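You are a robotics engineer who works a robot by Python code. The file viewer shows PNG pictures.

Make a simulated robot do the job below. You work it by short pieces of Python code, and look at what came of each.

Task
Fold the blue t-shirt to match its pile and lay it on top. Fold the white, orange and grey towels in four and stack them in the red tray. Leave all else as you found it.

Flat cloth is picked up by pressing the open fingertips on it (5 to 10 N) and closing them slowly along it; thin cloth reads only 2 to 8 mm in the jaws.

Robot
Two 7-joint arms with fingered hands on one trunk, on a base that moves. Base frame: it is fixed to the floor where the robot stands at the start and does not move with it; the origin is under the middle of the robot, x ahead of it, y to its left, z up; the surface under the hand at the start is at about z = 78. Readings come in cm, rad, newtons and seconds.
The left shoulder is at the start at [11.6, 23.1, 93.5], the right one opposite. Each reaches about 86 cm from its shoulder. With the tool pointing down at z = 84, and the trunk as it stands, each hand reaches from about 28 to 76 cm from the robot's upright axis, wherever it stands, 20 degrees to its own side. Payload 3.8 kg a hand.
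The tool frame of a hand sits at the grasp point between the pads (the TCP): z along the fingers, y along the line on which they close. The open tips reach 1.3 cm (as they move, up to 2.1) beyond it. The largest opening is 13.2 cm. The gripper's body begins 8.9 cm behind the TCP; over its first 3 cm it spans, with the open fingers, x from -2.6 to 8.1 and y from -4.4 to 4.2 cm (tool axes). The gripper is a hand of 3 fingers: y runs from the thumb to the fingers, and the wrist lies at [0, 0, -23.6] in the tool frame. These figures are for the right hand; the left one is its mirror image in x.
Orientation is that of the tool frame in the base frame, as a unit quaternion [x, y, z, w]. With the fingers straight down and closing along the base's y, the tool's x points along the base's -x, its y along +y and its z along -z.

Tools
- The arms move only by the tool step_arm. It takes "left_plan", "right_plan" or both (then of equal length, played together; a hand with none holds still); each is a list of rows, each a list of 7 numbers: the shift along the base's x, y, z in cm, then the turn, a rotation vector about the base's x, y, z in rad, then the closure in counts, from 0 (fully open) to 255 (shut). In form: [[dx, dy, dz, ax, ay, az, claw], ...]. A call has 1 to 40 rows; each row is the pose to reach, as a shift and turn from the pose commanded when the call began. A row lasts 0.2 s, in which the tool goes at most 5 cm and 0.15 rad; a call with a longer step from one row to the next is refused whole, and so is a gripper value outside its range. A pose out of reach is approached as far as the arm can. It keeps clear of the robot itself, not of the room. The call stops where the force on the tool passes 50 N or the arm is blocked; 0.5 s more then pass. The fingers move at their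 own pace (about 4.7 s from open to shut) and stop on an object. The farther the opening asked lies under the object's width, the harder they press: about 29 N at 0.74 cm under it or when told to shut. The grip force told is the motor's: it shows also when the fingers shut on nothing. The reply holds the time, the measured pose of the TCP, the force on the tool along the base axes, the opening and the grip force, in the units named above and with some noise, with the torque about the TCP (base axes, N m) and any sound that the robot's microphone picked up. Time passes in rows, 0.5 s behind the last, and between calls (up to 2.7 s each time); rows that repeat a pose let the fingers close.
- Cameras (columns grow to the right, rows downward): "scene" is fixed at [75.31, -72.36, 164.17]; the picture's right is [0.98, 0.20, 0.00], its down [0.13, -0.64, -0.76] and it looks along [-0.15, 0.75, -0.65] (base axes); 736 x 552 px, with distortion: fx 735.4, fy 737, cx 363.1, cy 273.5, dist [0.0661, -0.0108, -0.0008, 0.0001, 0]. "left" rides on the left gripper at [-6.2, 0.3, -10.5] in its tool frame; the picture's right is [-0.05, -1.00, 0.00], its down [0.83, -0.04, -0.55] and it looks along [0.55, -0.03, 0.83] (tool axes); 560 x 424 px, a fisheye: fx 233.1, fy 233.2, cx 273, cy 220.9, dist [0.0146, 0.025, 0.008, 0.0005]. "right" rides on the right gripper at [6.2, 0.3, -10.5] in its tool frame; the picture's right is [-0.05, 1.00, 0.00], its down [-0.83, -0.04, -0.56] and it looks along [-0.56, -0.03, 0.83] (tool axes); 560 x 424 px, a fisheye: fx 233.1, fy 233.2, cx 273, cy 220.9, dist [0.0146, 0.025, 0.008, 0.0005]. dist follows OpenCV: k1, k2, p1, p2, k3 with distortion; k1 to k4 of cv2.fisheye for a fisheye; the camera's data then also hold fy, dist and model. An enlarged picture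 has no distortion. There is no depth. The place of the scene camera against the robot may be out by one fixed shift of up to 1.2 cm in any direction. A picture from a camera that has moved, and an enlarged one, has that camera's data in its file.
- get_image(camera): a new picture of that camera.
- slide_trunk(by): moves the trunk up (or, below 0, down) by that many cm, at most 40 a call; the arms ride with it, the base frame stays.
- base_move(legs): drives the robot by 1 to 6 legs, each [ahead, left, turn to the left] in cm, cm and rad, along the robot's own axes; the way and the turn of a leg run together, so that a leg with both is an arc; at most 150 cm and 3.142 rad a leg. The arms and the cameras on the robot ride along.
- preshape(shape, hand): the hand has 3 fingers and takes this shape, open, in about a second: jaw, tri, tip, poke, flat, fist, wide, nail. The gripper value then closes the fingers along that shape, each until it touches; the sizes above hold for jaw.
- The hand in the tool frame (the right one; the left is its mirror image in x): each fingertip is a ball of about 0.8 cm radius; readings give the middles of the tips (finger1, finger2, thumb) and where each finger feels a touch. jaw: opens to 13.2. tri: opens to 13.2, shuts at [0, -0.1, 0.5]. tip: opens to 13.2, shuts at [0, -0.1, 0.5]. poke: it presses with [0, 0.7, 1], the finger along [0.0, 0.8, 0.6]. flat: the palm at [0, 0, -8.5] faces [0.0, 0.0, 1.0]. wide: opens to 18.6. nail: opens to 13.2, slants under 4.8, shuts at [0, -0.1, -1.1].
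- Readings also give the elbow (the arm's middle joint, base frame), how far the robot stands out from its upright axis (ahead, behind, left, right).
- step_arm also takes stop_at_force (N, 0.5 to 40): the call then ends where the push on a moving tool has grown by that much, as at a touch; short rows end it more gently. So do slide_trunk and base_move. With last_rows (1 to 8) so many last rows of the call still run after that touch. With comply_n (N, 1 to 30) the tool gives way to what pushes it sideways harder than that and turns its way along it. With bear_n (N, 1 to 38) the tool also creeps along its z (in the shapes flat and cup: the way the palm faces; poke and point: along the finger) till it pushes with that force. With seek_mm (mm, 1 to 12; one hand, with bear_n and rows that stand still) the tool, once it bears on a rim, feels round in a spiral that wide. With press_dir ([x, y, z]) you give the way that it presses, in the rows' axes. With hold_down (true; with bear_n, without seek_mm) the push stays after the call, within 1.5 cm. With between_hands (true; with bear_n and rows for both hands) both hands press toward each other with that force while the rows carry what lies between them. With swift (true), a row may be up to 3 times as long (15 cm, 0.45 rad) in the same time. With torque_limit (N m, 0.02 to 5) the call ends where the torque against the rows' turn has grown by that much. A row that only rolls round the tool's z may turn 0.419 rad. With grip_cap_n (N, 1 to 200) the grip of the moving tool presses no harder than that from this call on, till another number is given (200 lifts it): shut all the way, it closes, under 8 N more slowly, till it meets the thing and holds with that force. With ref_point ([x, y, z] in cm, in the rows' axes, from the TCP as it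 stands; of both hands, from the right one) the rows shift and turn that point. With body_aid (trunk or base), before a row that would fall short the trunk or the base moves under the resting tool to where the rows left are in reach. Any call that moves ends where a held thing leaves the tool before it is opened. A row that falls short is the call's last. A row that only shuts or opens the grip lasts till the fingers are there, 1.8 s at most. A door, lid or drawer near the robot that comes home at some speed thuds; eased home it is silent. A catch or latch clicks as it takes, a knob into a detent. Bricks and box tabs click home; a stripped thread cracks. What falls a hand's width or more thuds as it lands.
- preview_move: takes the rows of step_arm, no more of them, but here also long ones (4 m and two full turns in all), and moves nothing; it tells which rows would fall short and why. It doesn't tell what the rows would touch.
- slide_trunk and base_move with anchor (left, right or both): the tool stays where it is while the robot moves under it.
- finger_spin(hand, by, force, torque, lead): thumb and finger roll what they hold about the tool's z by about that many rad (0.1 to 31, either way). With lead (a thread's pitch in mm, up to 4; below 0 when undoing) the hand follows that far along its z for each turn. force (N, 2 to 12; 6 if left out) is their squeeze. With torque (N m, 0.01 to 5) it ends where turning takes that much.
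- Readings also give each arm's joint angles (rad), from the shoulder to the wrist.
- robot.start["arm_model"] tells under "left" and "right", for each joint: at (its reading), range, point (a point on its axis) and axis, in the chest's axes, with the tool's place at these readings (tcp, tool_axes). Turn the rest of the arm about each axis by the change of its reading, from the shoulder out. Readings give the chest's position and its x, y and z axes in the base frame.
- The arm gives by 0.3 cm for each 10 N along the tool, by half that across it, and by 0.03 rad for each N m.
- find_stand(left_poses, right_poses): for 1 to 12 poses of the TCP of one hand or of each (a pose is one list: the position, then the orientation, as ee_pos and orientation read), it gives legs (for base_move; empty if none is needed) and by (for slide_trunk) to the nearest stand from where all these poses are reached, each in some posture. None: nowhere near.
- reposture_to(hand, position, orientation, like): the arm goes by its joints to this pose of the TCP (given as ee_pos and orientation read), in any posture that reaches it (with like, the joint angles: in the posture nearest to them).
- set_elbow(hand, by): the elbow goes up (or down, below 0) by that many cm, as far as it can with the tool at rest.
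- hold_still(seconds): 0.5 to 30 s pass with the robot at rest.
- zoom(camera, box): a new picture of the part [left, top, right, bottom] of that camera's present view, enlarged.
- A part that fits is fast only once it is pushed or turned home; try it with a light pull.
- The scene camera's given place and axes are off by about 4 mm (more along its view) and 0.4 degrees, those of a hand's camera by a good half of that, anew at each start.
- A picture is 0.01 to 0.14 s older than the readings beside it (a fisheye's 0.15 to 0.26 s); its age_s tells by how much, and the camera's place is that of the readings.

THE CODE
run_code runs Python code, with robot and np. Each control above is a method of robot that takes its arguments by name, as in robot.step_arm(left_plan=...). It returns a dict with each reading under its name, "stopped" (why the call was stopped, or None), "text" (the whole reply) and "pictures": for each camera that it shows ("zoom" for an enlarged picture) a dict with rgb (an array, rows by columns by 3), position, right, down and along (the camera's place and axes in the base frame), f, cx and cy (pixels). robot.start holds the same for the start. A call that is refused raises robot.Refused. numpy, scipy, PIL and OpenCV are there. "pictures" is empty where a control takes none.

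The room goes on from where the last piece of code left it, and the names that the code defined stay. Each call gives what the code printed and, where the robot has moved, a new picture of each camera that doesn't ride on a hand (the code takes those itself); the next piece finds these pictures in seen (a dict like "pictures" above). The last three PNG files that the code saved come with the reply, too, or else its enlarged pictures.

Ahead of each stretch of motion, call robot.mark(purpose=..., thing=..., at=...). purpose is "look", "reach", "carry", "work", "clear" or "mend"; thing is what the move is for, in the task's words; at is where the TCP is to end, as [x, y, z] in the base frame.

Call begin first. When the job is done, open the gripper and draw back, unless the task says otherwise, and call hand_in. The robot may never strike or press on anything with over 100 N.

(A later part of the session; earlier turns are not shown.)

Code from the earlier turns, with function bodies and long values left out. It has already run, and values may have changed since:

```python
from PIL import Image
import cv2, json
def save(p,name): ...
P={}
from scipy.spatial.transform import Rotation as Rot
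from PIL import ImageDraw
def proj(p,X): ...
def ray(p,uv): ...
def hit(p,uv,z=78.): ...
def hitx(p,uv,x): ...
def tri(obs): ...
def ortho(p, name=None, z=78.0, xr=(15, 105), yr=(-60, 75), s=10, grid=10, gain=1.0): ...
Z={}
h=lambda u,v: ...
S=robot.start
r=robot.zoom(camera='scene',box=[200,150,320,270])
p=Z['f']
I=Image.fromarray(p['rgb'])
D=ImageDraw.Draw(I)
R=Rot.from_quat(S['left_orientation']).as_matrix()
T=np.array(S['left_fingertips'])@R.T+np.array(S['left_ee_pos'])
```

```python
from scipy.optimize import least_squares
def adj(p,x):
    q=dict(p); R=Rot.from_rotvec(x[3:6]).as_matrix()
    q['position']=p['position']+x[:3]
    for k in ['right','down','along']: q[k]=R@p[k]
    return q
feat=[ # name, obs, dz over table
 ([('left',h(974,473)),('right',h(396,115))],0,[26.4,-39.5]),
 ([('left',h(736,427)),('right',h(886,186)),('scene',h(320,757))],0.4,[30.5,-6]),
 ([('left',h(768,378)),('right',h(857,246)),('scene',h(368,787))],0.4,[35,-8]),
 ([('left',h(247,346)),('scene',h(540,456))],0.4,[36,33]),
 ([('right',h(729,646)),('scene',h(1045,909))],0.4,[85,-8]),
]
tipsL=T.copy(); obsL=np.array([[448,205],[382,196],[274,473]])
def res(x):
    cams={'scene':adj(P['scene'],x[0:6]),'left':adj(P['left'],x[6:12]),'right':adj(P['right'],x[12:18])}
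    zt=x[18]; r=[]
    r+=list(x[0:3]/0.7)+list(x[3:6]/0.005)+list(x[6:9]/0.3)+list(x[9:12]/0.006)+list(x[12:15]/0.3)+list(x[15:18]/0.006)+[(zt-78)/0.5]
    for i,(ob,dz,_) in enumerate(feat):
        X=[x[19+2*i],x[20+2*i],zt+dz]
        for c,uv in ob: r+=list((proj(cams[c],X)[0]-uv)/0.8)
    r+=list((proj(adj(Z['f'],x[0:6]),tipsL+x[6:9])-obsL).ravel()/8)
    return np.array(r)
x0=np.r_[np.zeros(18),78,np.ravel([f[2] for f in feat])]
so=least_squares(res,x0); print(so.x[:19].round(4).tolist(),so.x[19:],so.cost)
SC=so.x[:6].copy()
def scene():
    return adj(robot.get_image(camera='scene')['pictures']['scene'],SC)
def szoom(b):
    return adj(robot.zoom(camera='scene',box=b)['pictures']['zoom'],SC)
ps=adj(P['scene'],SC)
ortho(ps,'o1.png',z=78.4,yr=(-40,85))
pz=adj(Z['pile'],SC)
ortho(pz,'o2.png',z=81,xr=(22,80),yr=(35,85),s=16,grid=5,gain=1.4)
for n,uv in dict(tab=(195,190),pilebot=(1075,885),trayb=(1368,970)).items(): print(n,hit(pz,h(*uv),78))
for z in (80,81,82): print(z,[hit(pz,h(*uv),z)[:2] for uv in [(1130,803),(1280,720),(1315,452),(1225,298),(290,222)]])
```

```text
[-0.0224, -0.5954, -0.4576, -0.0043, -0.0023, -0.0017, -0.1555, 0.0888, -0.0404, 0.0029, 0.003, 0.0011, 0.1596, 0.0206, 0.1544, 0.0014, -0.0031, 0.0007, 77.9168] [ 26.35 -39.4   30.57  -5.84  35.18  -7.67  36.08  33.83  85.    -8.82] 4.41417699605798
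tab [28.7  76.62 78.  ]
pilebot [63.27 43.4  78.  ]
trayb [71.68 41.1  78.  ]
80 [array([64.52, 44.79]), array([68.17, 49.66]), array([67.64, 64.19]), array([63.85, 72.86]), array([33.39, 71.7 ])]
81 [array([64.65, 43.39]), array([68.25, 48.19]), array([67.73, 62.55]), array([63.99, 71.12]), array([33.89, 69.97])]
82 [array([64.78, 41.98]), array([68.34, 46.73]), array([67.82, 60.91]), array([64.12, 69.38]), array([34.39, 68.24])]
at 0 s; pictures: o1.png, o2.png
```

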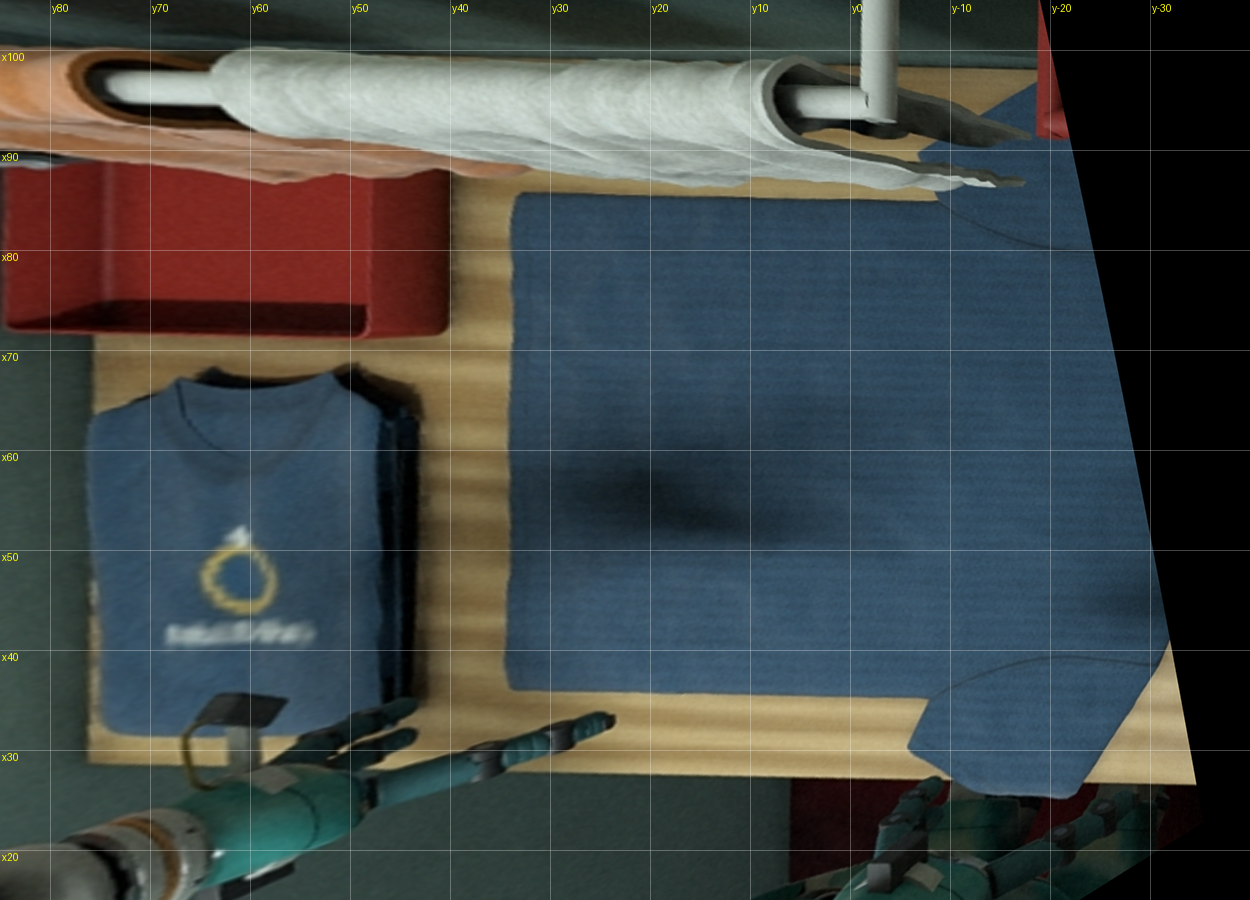

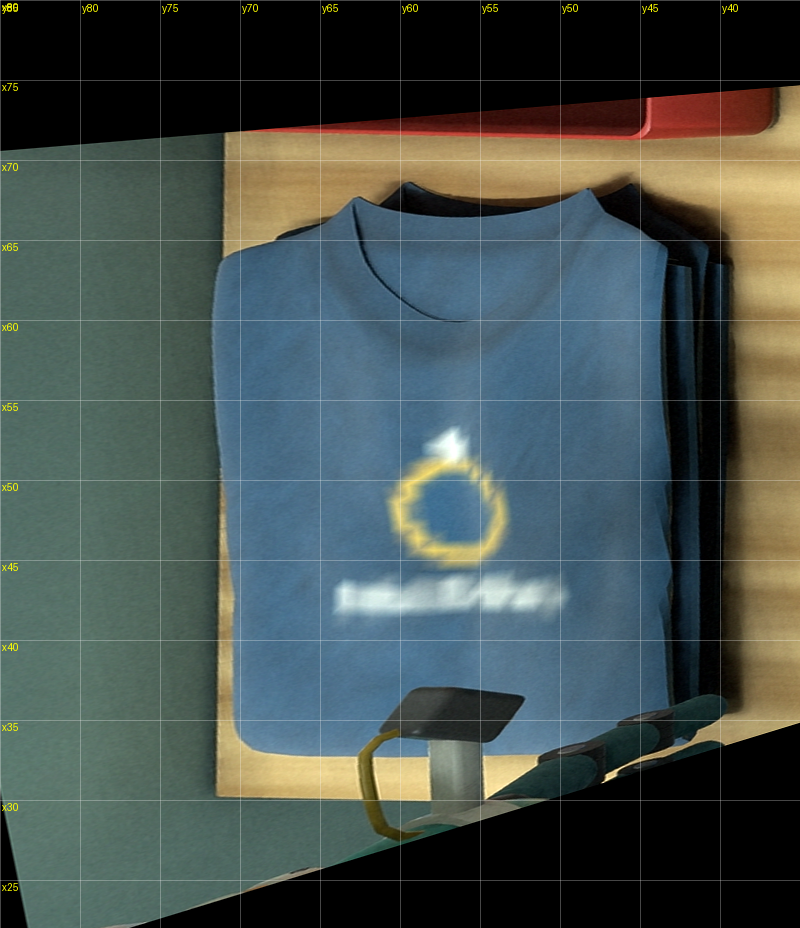

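```python
im=Image.fromarray(P['right']['rgb'][300:424,400:560]).resize((960,744),Image.BICUBIC); im.save('a.png')
for uv in [(965,790),(997,775),(975,815)]:
    for x in (80,83,86,89): print(uv,x,hitx(P['right'],h(*uv),x))
pz=adj(Z['tow'],SC); pz2=adj(Z['tow2'],SC)
for x in (82,83,84,85,86):
    print('x',x,'orange low',hitx(pz,h(775,985),x),'orange far',hitx(pz,h(760,715),x),'white corner',hitx(pz2,h(730,955),x))
for x in (84,85,86,87,88,89):
    print('rail x',x,[hitx(q,h(*uv),x) for q,uv in [(pz2,(940,650)),(pz2,(940,500)),(pz,(923,600)),(pz,(916,120))]])
print('wall base',hit(ps,h(220,628),0),hit(ps,h(335,645),0))
print('wall base left cam',hit(P['left'],h(330,520),0),hit(P['left'],h(370,635),0),'bin',hit(P['left'],h(380,490),0))
print('toes',hit(P['left'],h(535,452),3),hit(P['left'],h(650,462),3))
```

```text
(965, 790) 80 [ 80.    11.42 104.5 ]
(965, 790) 83 [ 83.    13.95 104.23]
(965, 790) 86 [ 86.    16.48 103.96]
(965, 790) 89 [ 89.    19.01 103.69]
(997, 775) 80 [ 80.    16.51 104.3 ]
(997, 775) 83 [ 83.    19.34 104.02]
(997, 775) 86 [ 86.    22.18 103.74]
(997, 775) 89 [ 89.    25.02 103.46]
(975, 815) 80 [ 80.    11.2  107.26]
(975, 815) 83 [ 83.    13.71 107.16]
(975, 815) 86 [ 86.    16.23 107.06]
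(975, 815) 89 [ 89.    18.74 106.95]
x 82 orange low [ 82.   -18.68 119.56] orange far [ 82.    -1.28 115.88] white corner [ 82.   -40.92 114.55]
x 83 orange low [ 83.   -10.59 112.99] orange far [ 83.     9.4  108.76] white corner [ 83.   -36.15 107.22]
x 84 orange low [ 84.    -2.5  106.41] orange far [ 84.    20.08 101.63] white corner [ 84.   -31.38  99.9 ]
x 85 orange low [85.    5.58 99.83] orange far [85.   30.76 94.51] white corner [ 85.   -26.61  92.57]
x 86 orange low [86.   13.67 93.26] orange far [86.   41.44 87.38] white corner [ 86.   -21.84  85.25]
rail x 84 [array([ 84.  , -41.17, 125.31]), array([ 84.  , -38.14, 125.83]), array([ 84.  , -14.41, 128.42]), array([ 84.  ,   8.13, 130.94])]
rail x 85 [array([ 85.  , -37.52, 120.9 ]), array([ 85.  , -34.15, 121.48]), array([ 85.  ,  -7.69, 124.36]), array([ 85.  ,  17.44, 127.18])]
rail x 86 [array([ 86.  , -33.87, 116.49]), array([ 86.  , -30.15, 117.13]), array([ 86.  ,  -0.97, 120.31]), array([ 86.  ,  26.74, 123.42])]
rail x 87 [array([ 87.  , -30.22, 112.08]), array([ 87.  , -26.16, 112.79]), array([ 87.  ,   5.75, 116.26]), array([ 87.  ,  36.05, 119.66])]
rail x 88 [array([ 88.  , -26.58, 107.68]), array([ 88.  , -22.16, 108.44]), array([ 88.  ,  12.47, 112.21]), array([ 88.  ,  45.36, 115.9 ])]
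rail x 89 [array([ 89.  , -22.93, 103.27]), array([ 89.  , -18.16, 104.09]), array([ 89.  ,  19.19, 108.16]), array([ 89.  ,  54.66, 112.13])]
wall base [-36.74  78.26   0.  ] [-17.46  78.16   0.  ]
wall base left cam [-59.71  80.28   0.  ] [-131.51   81.04    0.  ] bin [-44.39  58.71   0.  ]
toes [-24.95  10.02   3.  ] [-26.79 -22.89   3.  ]
at 0 s; pictures: a.png
```

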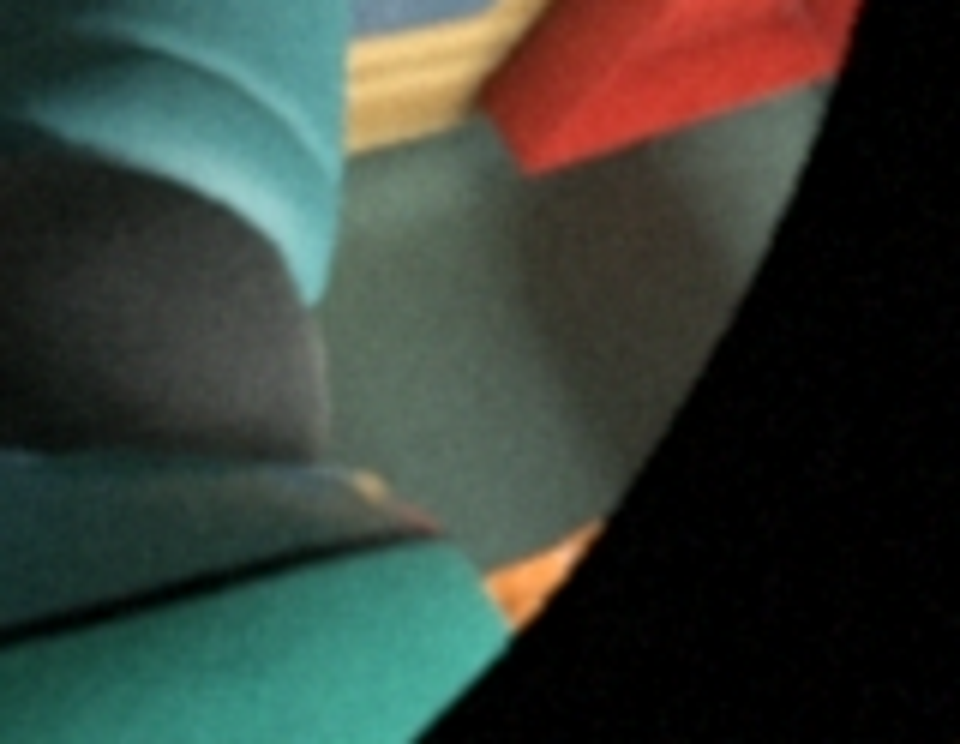

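```python
from scipy.interpolate import PchipInterpolator
R0=Rot.from_quat([0,1,0,0])
def ori(yaw=0,tilt=0,az=0):
    # yaw about z (deg), then lean so the fingers point 'tilt' deg from down toward azimuth az
    a=np.radians(az); ax=np.array([np.sin(a),-np.cos(a),0])
    return Rot.from_rotvec(ax*np.radians(tilt))*Rot.from_euler('z',yaw,degrees=True)*R0
ST=dict(robot.start); CL={'left':0,'right':0}; LOG=[]
def upd(r):
    for k,v in r.items():
        if k not in('pictures',): ST[k]=v
    for s in('left','right'):
        if s+'_fingertips' in r: LOG.append((s,CL[s],r[s+'_opening'],r[s+'_fingertips']))
    return r
def pose(s): return np.array(ST[s+'_ee_pos'],float),Rot.from_quat(ST[s+'_orientation'])
def show():
    print('t',ST['clock'],'stopped',ST['stopped'],'base',ST['robot x, y, heading'],'chest',ST['chest position'],'out',ST['stands out'])
    for s in('left','right'):
        R=pose(s)[1].as_matrix()
        print(' ',s,ST[s+'_ee_pos'],'z',R[:,2],'y',R[:,1],'F',ST[s+'_wrist_force'],'open',ST[s+'_opening'],'grip',ST[s+'_gripper_force'],'\n     elbow',ST[s+'_elbow'],'q',ST[s+'_joint angles'],'tips',ST[s+'_fingertips'])
def dense(s,wps,u):
    p0,r0=pose(s); ps_=[p0]; rs=[r0]; cs=[CL[s]]
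    for w in wps:
        ps_.append(ps_[-1] if w[0] is None else np.array(w[0],float))
        rs.append(rs[-1] if len(w)<2 or w[1] is None else w[1])
        cs.append(cs[-1] if len(w)<3 or w[2] is None else w[2])
    return ps_,rs,cs
def plan(L=None,R=None,v=3.0,w=0.12,ease=True,nmin=2):
    D={s:dense(s,x,None) for s,x in(('left',L),('right',R)) if x is not None}
    n=len(next(iter(D.values()))[0]); seg=np.zeros(n-1)
    vs=np.broadcast_to(v,(n-1,))
    for s,(p,r,c) in D.items():
        assert len(p)==n
        for i in range(n-1):
            seg[i]=max(seg[i],np.linalg.norm(p[i+1]-p[i])/vs[i],(r[i+1]*r[i].inv()).magnitude()/w,abs(c[i+1]-c[i])/12,0.3)
    t=np.r_[0,np.cumsum(seg)]; N=max(nmin,int(np.ceil(t[-1]+(2 if ease else 0))))
    while True:
        wt=np.ones(N)
        if ease and N>=5: wt[0]=wt[-1]=0.35; wt[1]=wt[-2]=0.75
        u=np.cumsum(wt)/wt.sum()*t[-1]; out={}; ok=True
        for s,(p,r,c) in D.items():
            Pp=PchipInterpolator(t,np.array(p))(u) if n>2 else p[0]+np.outer(u/t[-1],p[1]-p[0])
            rows=[]; pr=Rot.identity(); pp=p[0]
            for k,uk in enumerate(u):
                i=min(np.searchsorted(t,uk,side='right')-1,n-2); f=min(1,(uk-t[i])/seg[i])
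                rr=Rot.from_rotvec((r[i+1]*r[i].inv()).as_rotvec()*f)*r[i]*r[0].inv()
                if np.linalg.norm(Pp[k]-pp)>4.9 or (rr*pr.inv()).magnitude()>0.147: ok=False
                pr=rr; pp=Pp[k]
                rows.append([*map(float,Pp[k]-p[0]),*map(float,rr.as_rotvec()),int(round(c[i]+(c[i+1]-c[i])*f))])
            out[s+'_plan']=rows
        if ok: return out
        N+=1
def run(pl,quiet=False,**kw):
    N=len(next(iter(pl.values())))
    k0=0; parts=int(np.ceil(N/40)); m=int(np.ceil(N/parts))
    while k0<N:
        sub={}
        for key,rows in pl.items():
            if k0==0: sub[key]=rows[:m]
            else:
                b=rows[k0-1]; rb=Rot.from_rotvec(b[3:6])
                sub[key]=[[*map(float,np.array(x[:3])-b[:3]),*map(float,(Rot.from_rotvec(x[3:6])*rb.inv()).as_rotvec()),x[6]] for x in rows[k0:k0+m]]
        r=robot.step_arm(**sub,**kw)
        for key,rows in sub.items(): CL[key[:-5]]=rows[-1][6]
        upd(r); k0+=m
        if r['stopped']: break
    if not quiet: show()
    extra=[l for l in r['text'].split('\n') if l.split(':')[0] not in r]
    if extra: print(extra)
    return r
def pv(pl):
    N=len(next(iter(pl.values())))
    if N>40:
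        idx=np.unique(np.linspace(0,N-1,40).round().astype(int)); pl={k:[x[i] for i in idx] for k,x in pl.items()}
    r=robot.preview_move(**pl); print(N,'rows:',r['text']); return r
def cam(c,name=None,k=2):
    p=robot.get_image(camera=c)['pictures'][c]
    if c=='scene': p=adj(p,SC)
    if name:
        im=Image.fromarray(p['rgb']); im.resize((int(im.width*k),int(im.height*k)),Image.LANCZOS).save(name)
    return p
pl=plan(L=[((39.5,29,87),ori(80),150),((38.8,31.0,82.5),ori(90),170)],R=[((31,-21.5,87),ori(80),150),((30.6,-20.5,82.5),ori(90),170)])
r=pv(pl); print({k:v for k,v in r.items() if k!='text'})
```

```text
17 rows: every row is in reach
left fingertips at the last pose, as now bent (base frame): [[31.4, 32.2, 82.0], [31.4, 29.8, 82.0], [46.3, 31.0, 82.1]]
right fingertips at the last pose, as now bent (base frame): [[23.2, -21.7, 82.0], [23.2, -19.3, 82.0], [38.1, -20.5, 82.1]]
{'stopped': None, 'every row is in reach': '', 'left fingertips at the last pose, as now bent (base frame)': [[31.4, 32.2, 82.0], [31.4, 29.8, 82.0], [46.3, 31.0, 82.1]], 'right fingertips at the last pose, as now bent (base frame)': [[23.2, -21.7, 82.0], [23.2, -19.3, 82.0], [38.1, -20.5, 82.1]], 'pictures': {}}
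at 0 s; pictures: scene
```

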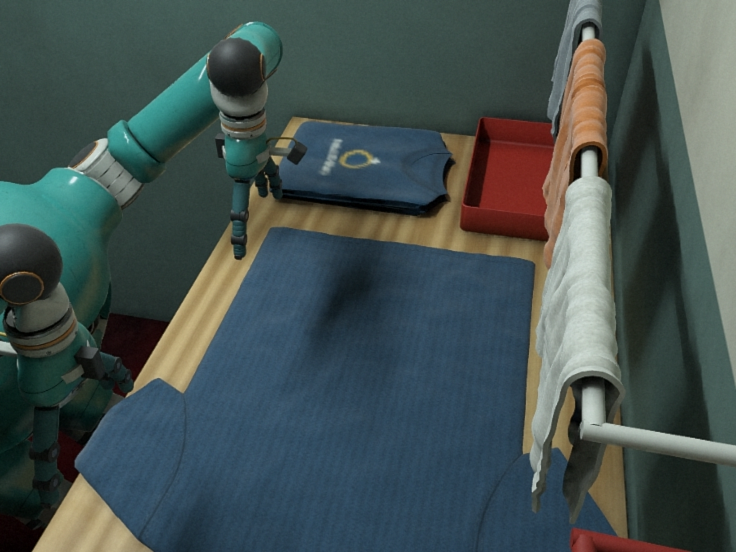

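```python
pv(plan(L=[((38.8,31.0,79.8),ori(90),170)],R=[((30.6,-20.5,79.8),ori(90),170)]))
robot.mark(purpose='reach',thing='blue t-shirt, near hem corner and near sleeve',at=[38.8,31.0,80.3])
run(plan(L=[((39.5,28,89),ori(70),130),((38.8,31.0,83),ori(90),168)],R=[((31.5,-22,89),ori(70),130),((30.6,-20.5,83),ori(90),168)]))
pl_=cam('left','l.png'); pr_=cam('right','r.png')
```

```text
17 rows: every row is in reach
left fingertips at the last pose, as now bent (base frame): [[31.4, 32.2, 79.3], [31.4, 29.8, 79.3], [46.3, 31.0, 79.4]]
right fingertips at the last pose, as now bent (base frame): [[23.2, -21.7, 79.3], [23.2, -19.3, 79.3], [38.1, -20.5, 79.4]]
t 3.7 stopped None base [0.32, 0.33, -0.0] chest [7.13, 0.01, 92.16] out [46.0, 30.0, 61.0, 54.0]
  left [38.77, 30.94, 83.0] z [ 0.  0. -1.] y [-1.  0. -0.] F [0.4, 0.1, -0.1] open 4.36 grip 0.0 
     elbow [19.7, 53.4, 101.59] q [2.548, 1.888, -1.489, 2.288, -1.14, 1.698, 0.956] tips [[-1.22, 3.04, 0.51], [1.19, 2.94, 0.55], [0.06, -2.8, 0.32]]
  right [30.57, -20.49, 82.97] z [ 0. -0. -1.] y [-1. -0.  0.] F [-0.1, 0.0, 0.1] open 3.93 grip 0.2 
     elbow [17.81, -46.99, 112.11] q [0.593, 2.323, 0.609, 2.457, -0.773, 1.316, 1.19] tips [[1.12, 2.68, 0.4], [-1.29, 2.77, 0.45], [-0.03, -2.53, 0.27]]
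at 4 s; pictures: scene, l.png, r.png
```

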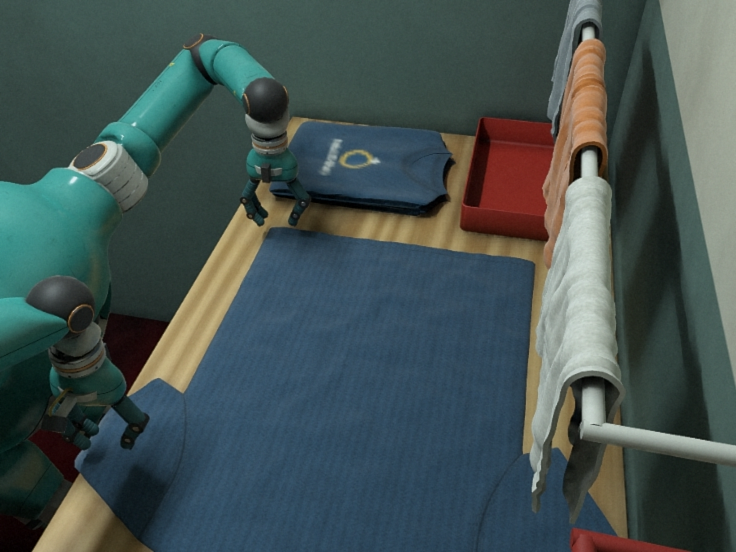

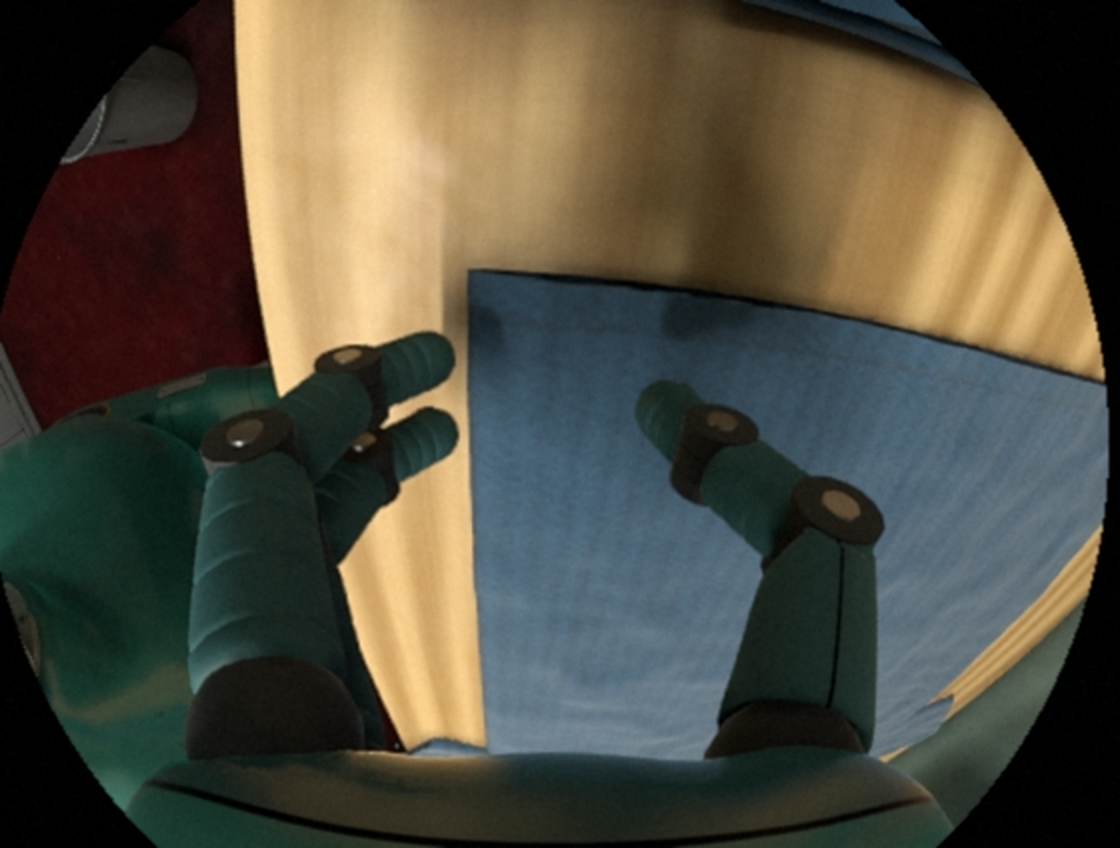

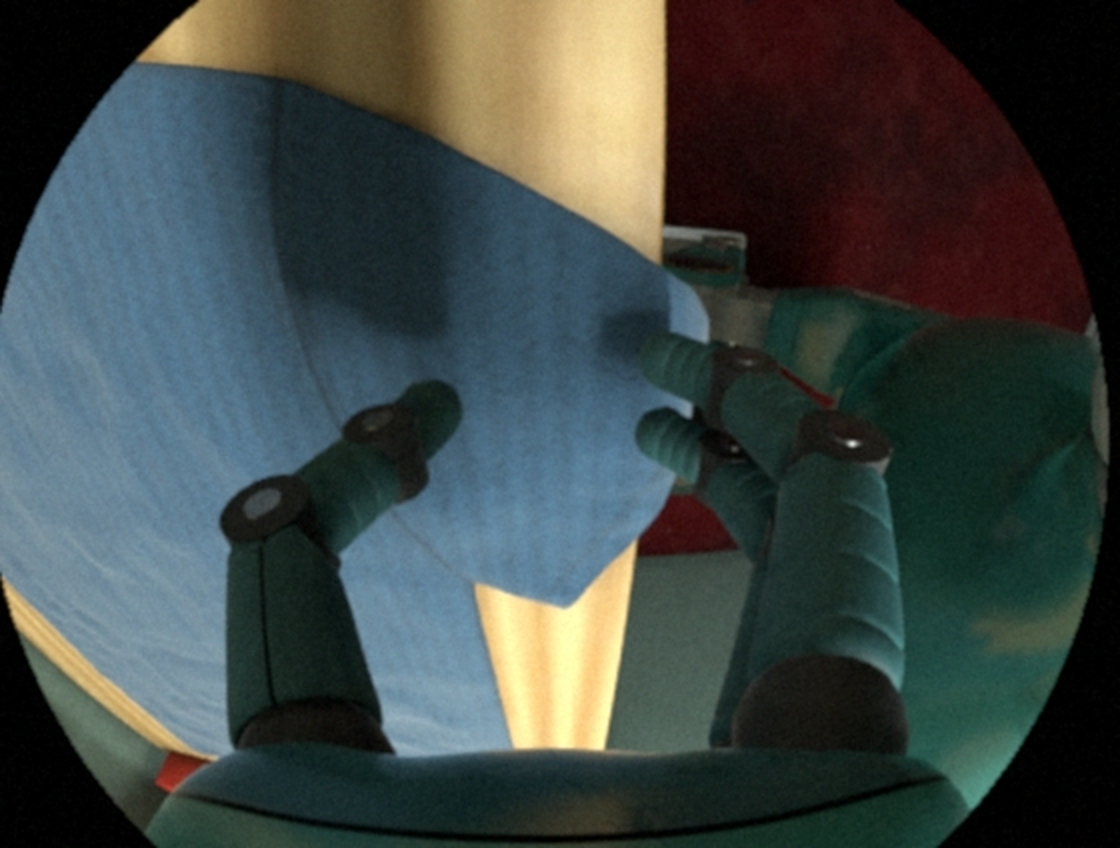

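```python
def tips(s):
    p,R=pose(s); return R.apply(np.array(ST[s+'_fingertips']))+p
def local(p,s,name,z=78.3,half=14,sc=25,gain=1.2,c=None):
    c=pose(s)[0] if c is None else c
    xr=(c[0]-half,c[0]+half); yr=(c[1]-half,c[1]+half)
    I=ortho(p,None,z=z,xr=xr,yr=yr,s=sc,grid=2,gain=gain); D=ImageDraw.Draw(I)
    for t in tips(s):
        u=(yr[1]-t[1])*sc; v=(xr[1]-t[0])*sc; q=0.8*sc; D.ellipse([u-q,v-q,u+q,v+q],outline='red')
    if name: I.save(name)
    return I
def side(ims,name):
    W=sum(i.width for i in ims); H=max(i.height for i in ims); O=Image.new('RGB',(W,H)); x=0
    for i in ims: O.paste(i,(x,0)); x+=i.width
    O.save(name)
side([local(pl_,'left',None),local(pr_,'right',None)],'a.png')
```

```text
at 4 s; pictures: a.png
```

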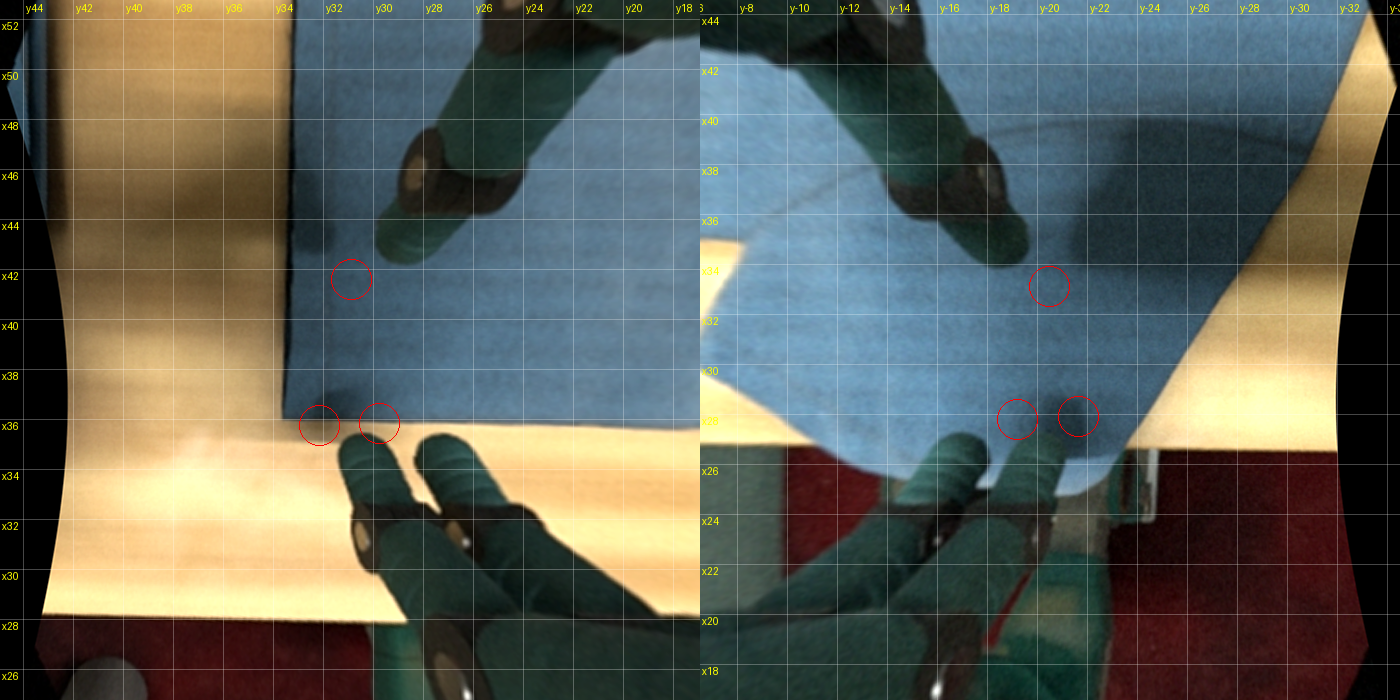

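```python
run(plan(L=[((38.6,31.0,79.9),ori(90))],R=[((30.3,-20.8,79.9),ori(90))],v=1.2),stop_at_force=5)
def still(n,sides=('left','right'),cl=None):
    return {s+'_plan':[[0,0,0,0,0,0,int(CL[s] if cl is None else cl[k])] for k in range(n)] for s in sides}
r=run(still(5),bear_n=6)
print(r['text'])
```

```text
t 5.6 stopped None base [0.32, 0.33, -0.0] chest [7.12, 0.01, 92.19] out [46.0, 30.0, 61.0, 56.0]
  left [38.62, 31.06, 79.9] z [ 0. -0. -1.] y [-1.   -0.01  0.  ] F [0.2, 0.2, -0.1] open 4.45 grip 0.2 
     elbow [19.21, 53.7, 101.1] q [2.482, 1.908, -1.525, 2.335, -1.206, 1.616, 0.96] tips [[-1.22, 3.04, 0.51], [1.19, 2.94, 0.55], [-0.04, -3.21, 0.37]]
  right [30.29, -20.81, 79.92] z [ 0.    0.01 -1.  ] y [-1.  0.  0.] F [-0.2, -0.4, -0.1] open 4.47 grip 0.0 
     elbow [20.51, -48.79, 108.59] q [0.3, 2.211, 0.836, 2.513, -0.93, 1.335, 1.314] tips [[1.15, 2.92, 0.45], [-1.14, 2.95, 0.47], [-0.05, -3.25, 0.42]]
t 6.8 stopped None base [0.32, 0.33, -0.0] chest [7.07, -0.02, 92.19] out [46.0, 30.0, 61.0, 56.0]
  left [38.63, 31.0, 79.4] z [ 0.  0. -1.] y [-1.   -0.01 -0.  ] F [-0.2, 0.5, 5.3] open 4.5 grip 0.1 
     elbow [19.21, 53.7, 101.1] q [2.468, 1.909, -1.529, 2.344, -1.22, 1.6, 0.962] tips [[-1.22, 3.04, 0.51], [1.19, 2.94, 0.55], [-0.01, -3.03, 0.41]]
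  right [30.35, -20.73, 79.44] z [-0.    0.01 -1.  ] y [-1.  0.  0.] F [-0.4, -1.1, 5.6] open 4.54 grip 0.1 
     elbow [20.69, -48.58, 108.7] q [0.29, 2.222, 0.824, 2.519, -0.944, 1.314, 1.314] tips [[1.15, 2.92, 0.45], [-1.14, 2.95, 0.47], [-0.05, -3.25, 0.42]]
clock: 6.8
left_ee_pos: [38.63, 31.0, 79.4]
left_orientation: [0.709, -0.705, 0.001, -0.001]
left_wrist_force: [-0.2, 0.5, 5.3]
left_mean force: [-0.06, 0.32, 3.06]
left_wrist_torque: [-0.01, -0.01, 0.01]
left_opening: 4.5
left_gripper_force: 0.1
left_shape: jaw
left_fingertips: [[-1.22, 3.04, 0.51], [1.19, 2.94, 0.55], [-0.01, -3.03, 0.41]]
left_touch: [[-1.18, 2.97, 1.55], [1.05, 3.0, 1.55], -]
left_joint angles: [2.468, 1.909, -1.529, 2.344, -1.22, 1.6, 0.962]
left_elbow: [19.21, 53.7, 101.1]
right_ee_pos: [30.35, -20.73, 79.44]
right_orientation: [-0.707, 0.708, 0.003, 0.002]
right_wrist_force: [-0.4, -1.1, 5.6]
right_mean force: [-0.14, -0.82, 3.07]
right_wrist_torque: [0.03, 0.01, 0.01]
right_opening: 4.54
right_gripper_force: 0.1
right_shape: jaw
right_fingertips: [[1.15, 2.92, 0.45], [-1.14, 2.95, 0.47], [-0.05, -3.25, 0.42]]
right_joint angles: [0.29, 2.222, 0.824, 2.519, -0.944, 1.314, 1.314]
right_elbow: [20.69, -48.58, 108.7]
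left joints allow a turn about the tool's z of: [3.84, -1.92]
right joints allow a turn about the tool's z of: [1.571, -4.363]
trunk travel left (down, up): [-21.5, 26.7]
robot x, y, heading: [0.32, 0.33, -0.0]
stands out: [46.0, 30.0, 61.0, 56.0]
chest position: [7.07, -0.02, 92.19]
chest axes: [[0.7959, 0.0001, -0.6054], [0.0, 1.0, 0.0001], [0.6054, -0.0001, 0.7959]]
at 7 s; pictures: scene
```

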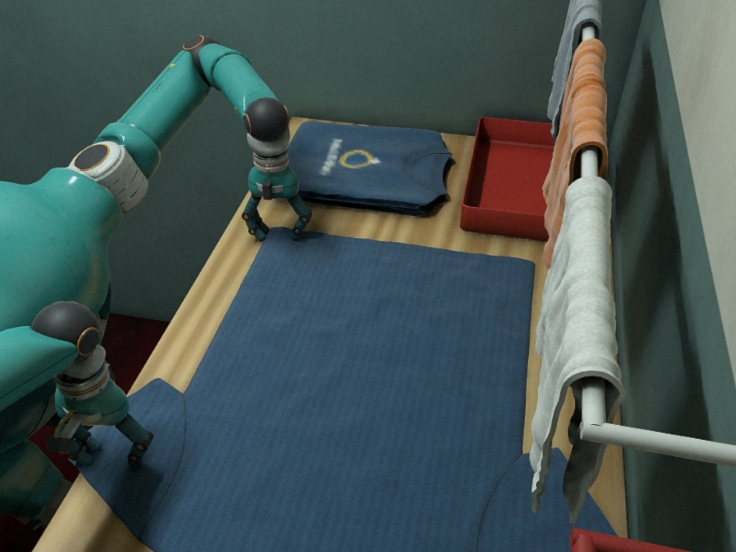

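```python
robot.mark(purpose='work',thing='blue t-shirt, pinch its near side',at=[38.6,31.0,79.4])
cl=[176,184,192,200,208,216,224,255,255,255]
r=run(still(len(cl),cl=cl),bear_n=7)
print(ST.get('left_touch'),r.get('right_touch'))
pl_=cam('left','l.png'); pr_=cam('right','r.png')
```

```text
t 12.0 stopped None base [0.32, 0.33, -0.0] chest [7.08, -0.02, 92.19] out [45.0, 30.0, 61.0, 56.0]
  left [38.66, 31.01, 79.3] z [ 0.  0. -1.] y [-1.   -0.01 -0.  ] F [-0.3, 0.8, 7.3] open 2.43 grip 0.6 
     elbow [19.19, 53.7, 101.01] q [2.461, 1.909, -1.525, 2.344, -1.222, 1.599, 0.96] tips [[-1.21, 1.77, 0.39], [1.25, 1.84, 0.4], [0.02, -1.9, 0.3]]
  right [30.34, -20.73, 79.39] z [ 0.    0.01 -1.  ] y [-1.  0. -0.] F [-0.2, -0.8, 3.9] open 2.22 grip 1.1 
     elbow [20.69, -48.58, 108.7] q [0.29, 2.22, 0.824, 2.52, -0.948, 1.312, 1.318] tips [[1.19, 1.8, 0.4], [-1.22, 1.65, 0.39], [0.09, -1.79, 0.37]]
[[-1.12, 1.56, 1.43], [1.11, 1.58, 1.36], None] None
at 12 s; pictures: scene, l.png, r.png
```

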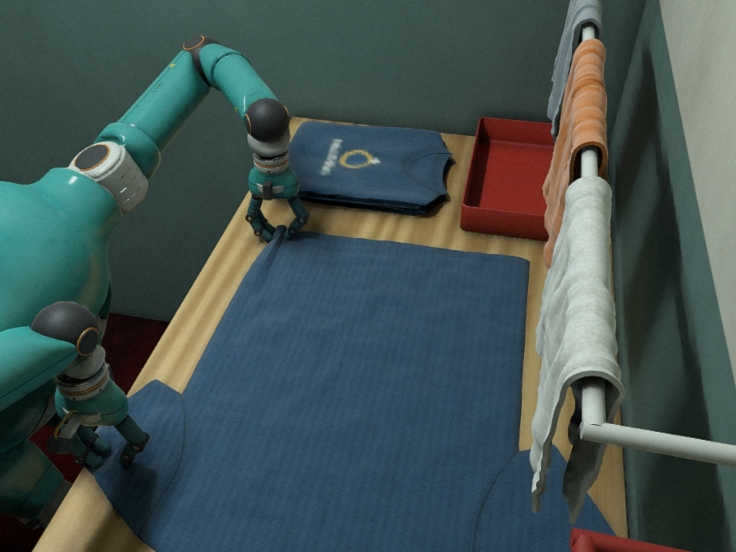

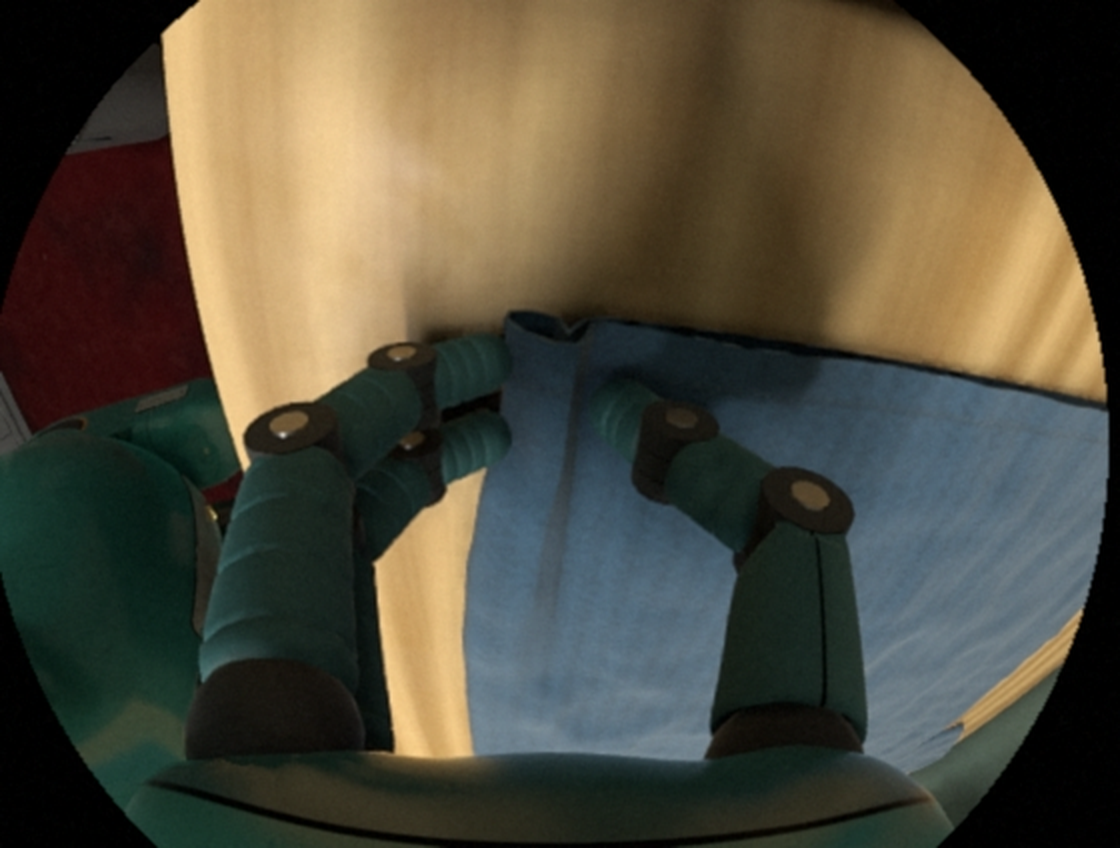

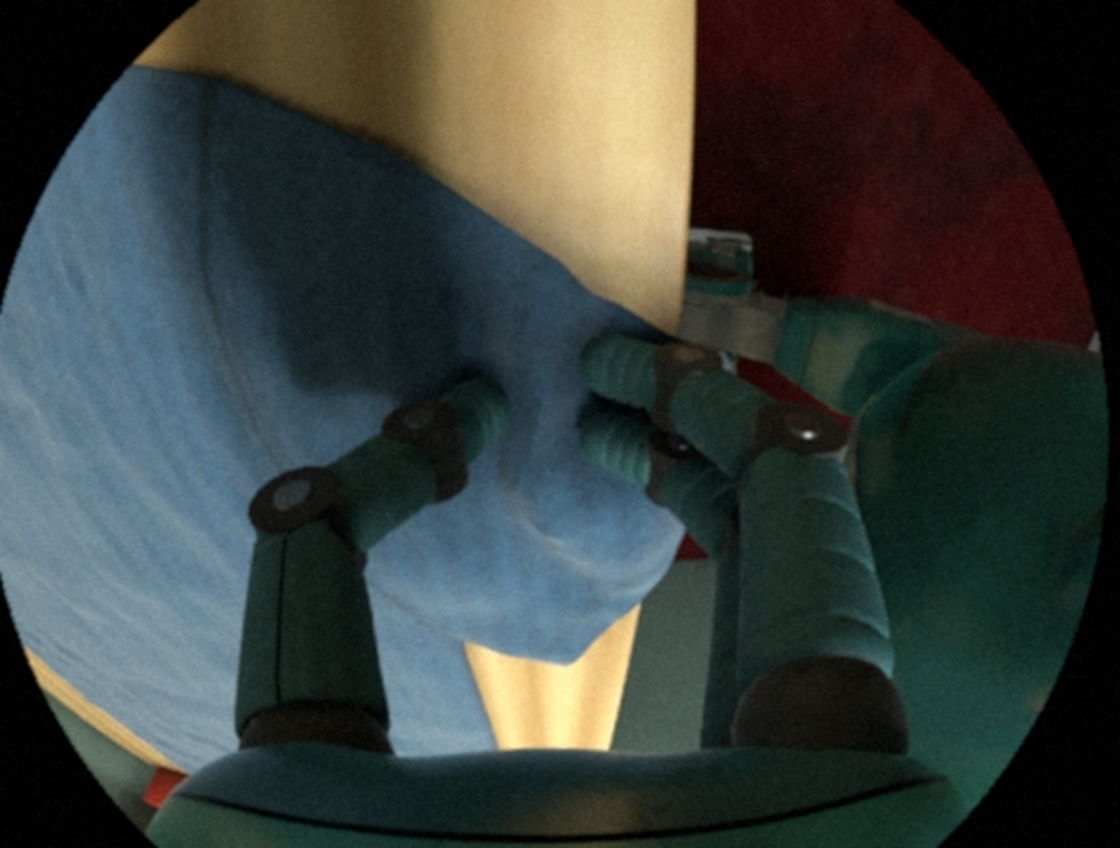

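```python
r=run(still(4,cl=[255]*4),bear_n=7)
print(r.get('left_touch'),r.get('right_touch'))
pl_=cam('left','l.png'); pr_=cam('right','r.png')
```

```text
t 17.3 stopped None base [0.32, 0.33, -0.0] chest [7.09, -0.02, 92.18] out [44.0, 30.0, 61.0, 56.0]
  left [38.67, 30.99, 79.1] z [ 0.  0. -1.] y [-1.   -0.01 -0.  ] F [0.4, 0.4, 5.0] open 1.33 grip 29.2 
     elbow [19.19, 53.7, 101.01] q [2.449, 1.909, -1.52, 2.346, -1.225, 1.593, 0.962] tips [[-1.25, 0.93, 0.29], [1.14, 0.93, 0.35], [-0.06, -0.78, -0.02]]
  right [30.3, -20.74, 79.3] z [ 0.    0.01 -1.  ] y [-1.  0.  0.] F [-0.5, -0.5, 2.2] open 0.73 grip 28.6 
     elbow [20.69, -48.58, 108.7] q [0.288, 2.22, 0.822, 2.522, -0.949, 1.311, 1.318] tips [[1.22, 0.6, 0.38], [-1.16, 0.67, 0.34], [0.02, -0.48, 0.04]]
[[-1.14, 0.66, 1.27], [1.23, 0.74, 1.19], None] None
at 17 s; pictures: scene, l.png, r.png
```

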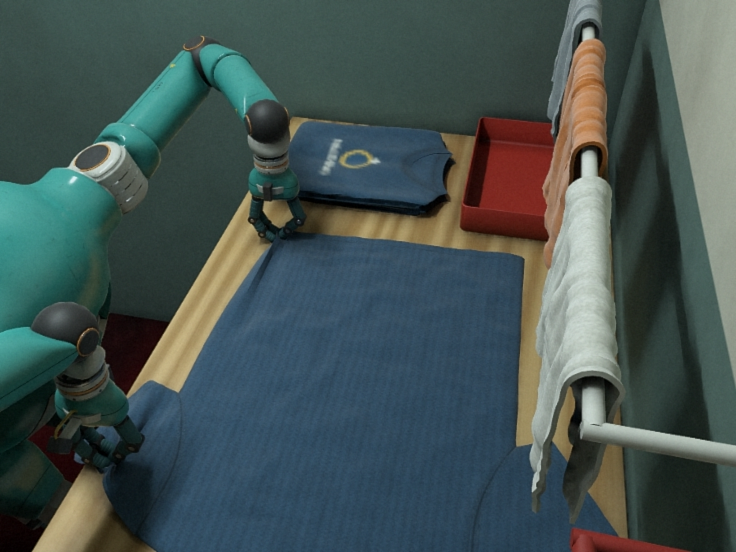

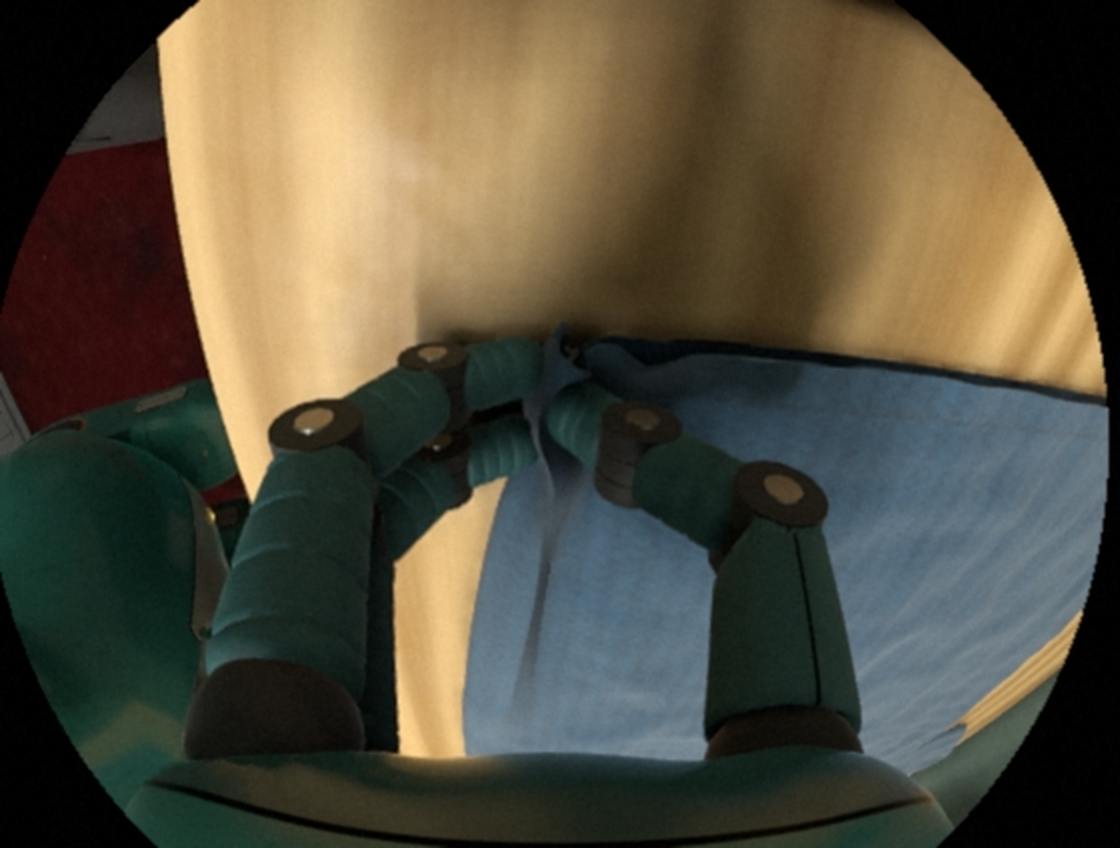

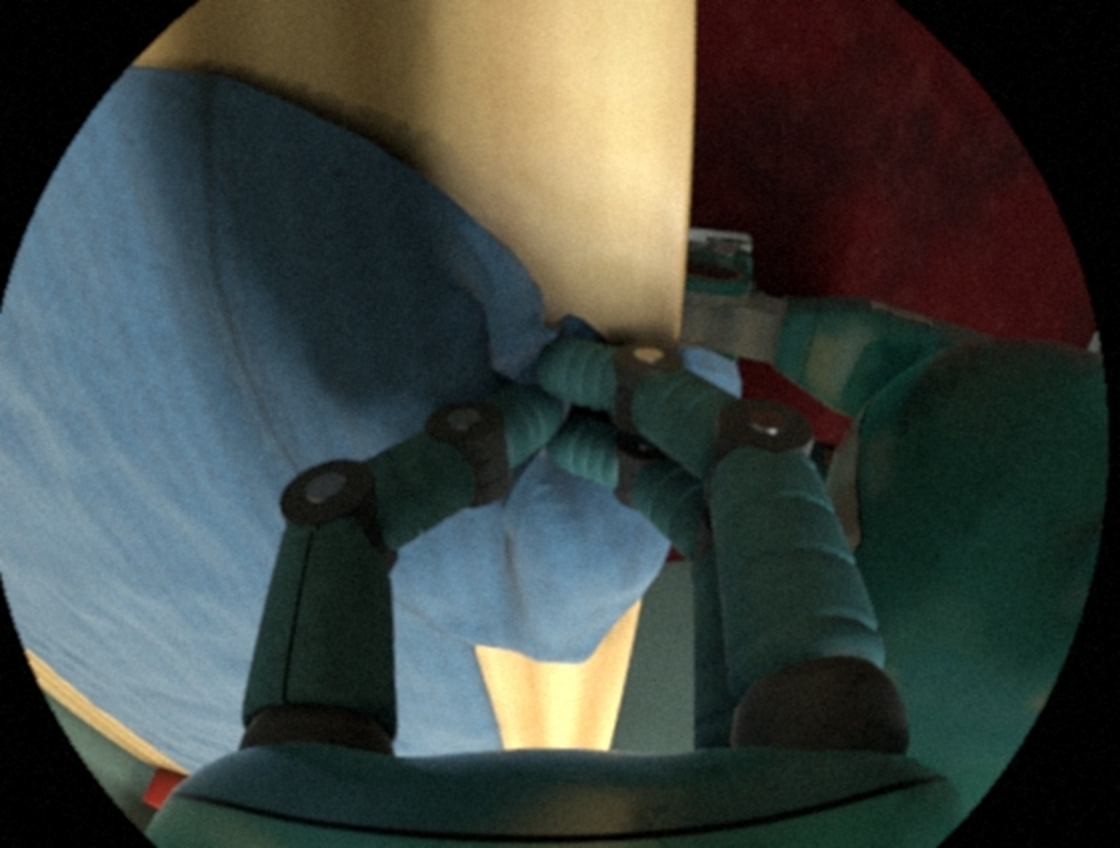

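```python
robot.mark(purpose='work',thing='blue t-shirt, lift near side and draw it nearer',at=[24,31.0,84])
r=run(plan(L=[((38.7,31.0,84),ori(90))],R=[((30.8,-20.8,84),ori(90))],v=1.5))
pl_=cam('left','l.png'); pr_=cam('right','r.png')
ps=cam('scene'); ortho(ps,'o1.png',z=78.3,yr=(-40,60))
```

```text
t 18.8 stopped None base [0.32, 0.33, -0.0] chest [7.11, -0.02, 92.22] out [44.0, 30.0, 61.0, 56.0]
  left [38.63, 31.06, 83.81] z [ 0. -0. -1.] y [-1.  0. -0.] F [0.5, -0.5, -0.6] open 0.92 grip 29.0 
     elbow [19.59, 53.39, 101.68] q [2.512, 1.89, -1.426, 2.278, -1.121, 1.721, 0.955] tips [[-1.23, 0.81, 0.4], [1.14, 0.93, 0.35], [0.06, -0.7, 0.14]]
  right [30.87, -20.87, 83.94] z [ 0.    0.01 -1.  ] y [-1.  0. -0.] F [0.2, -0.1, -0.4] open 0.72 grip 29.1 
     elbow [20.8, -49.21, 107.8] q [0.19, 2.183, 1.068, 2.414, -0.859, 1.492, 1.306] tips [[1.22, 0.6, 0.38], [-1.16, 0.67, 0.34], [0.02, -0.48, 0.04]]
at 19 s; pictures: scene, l.png, r.png, o1.png
```

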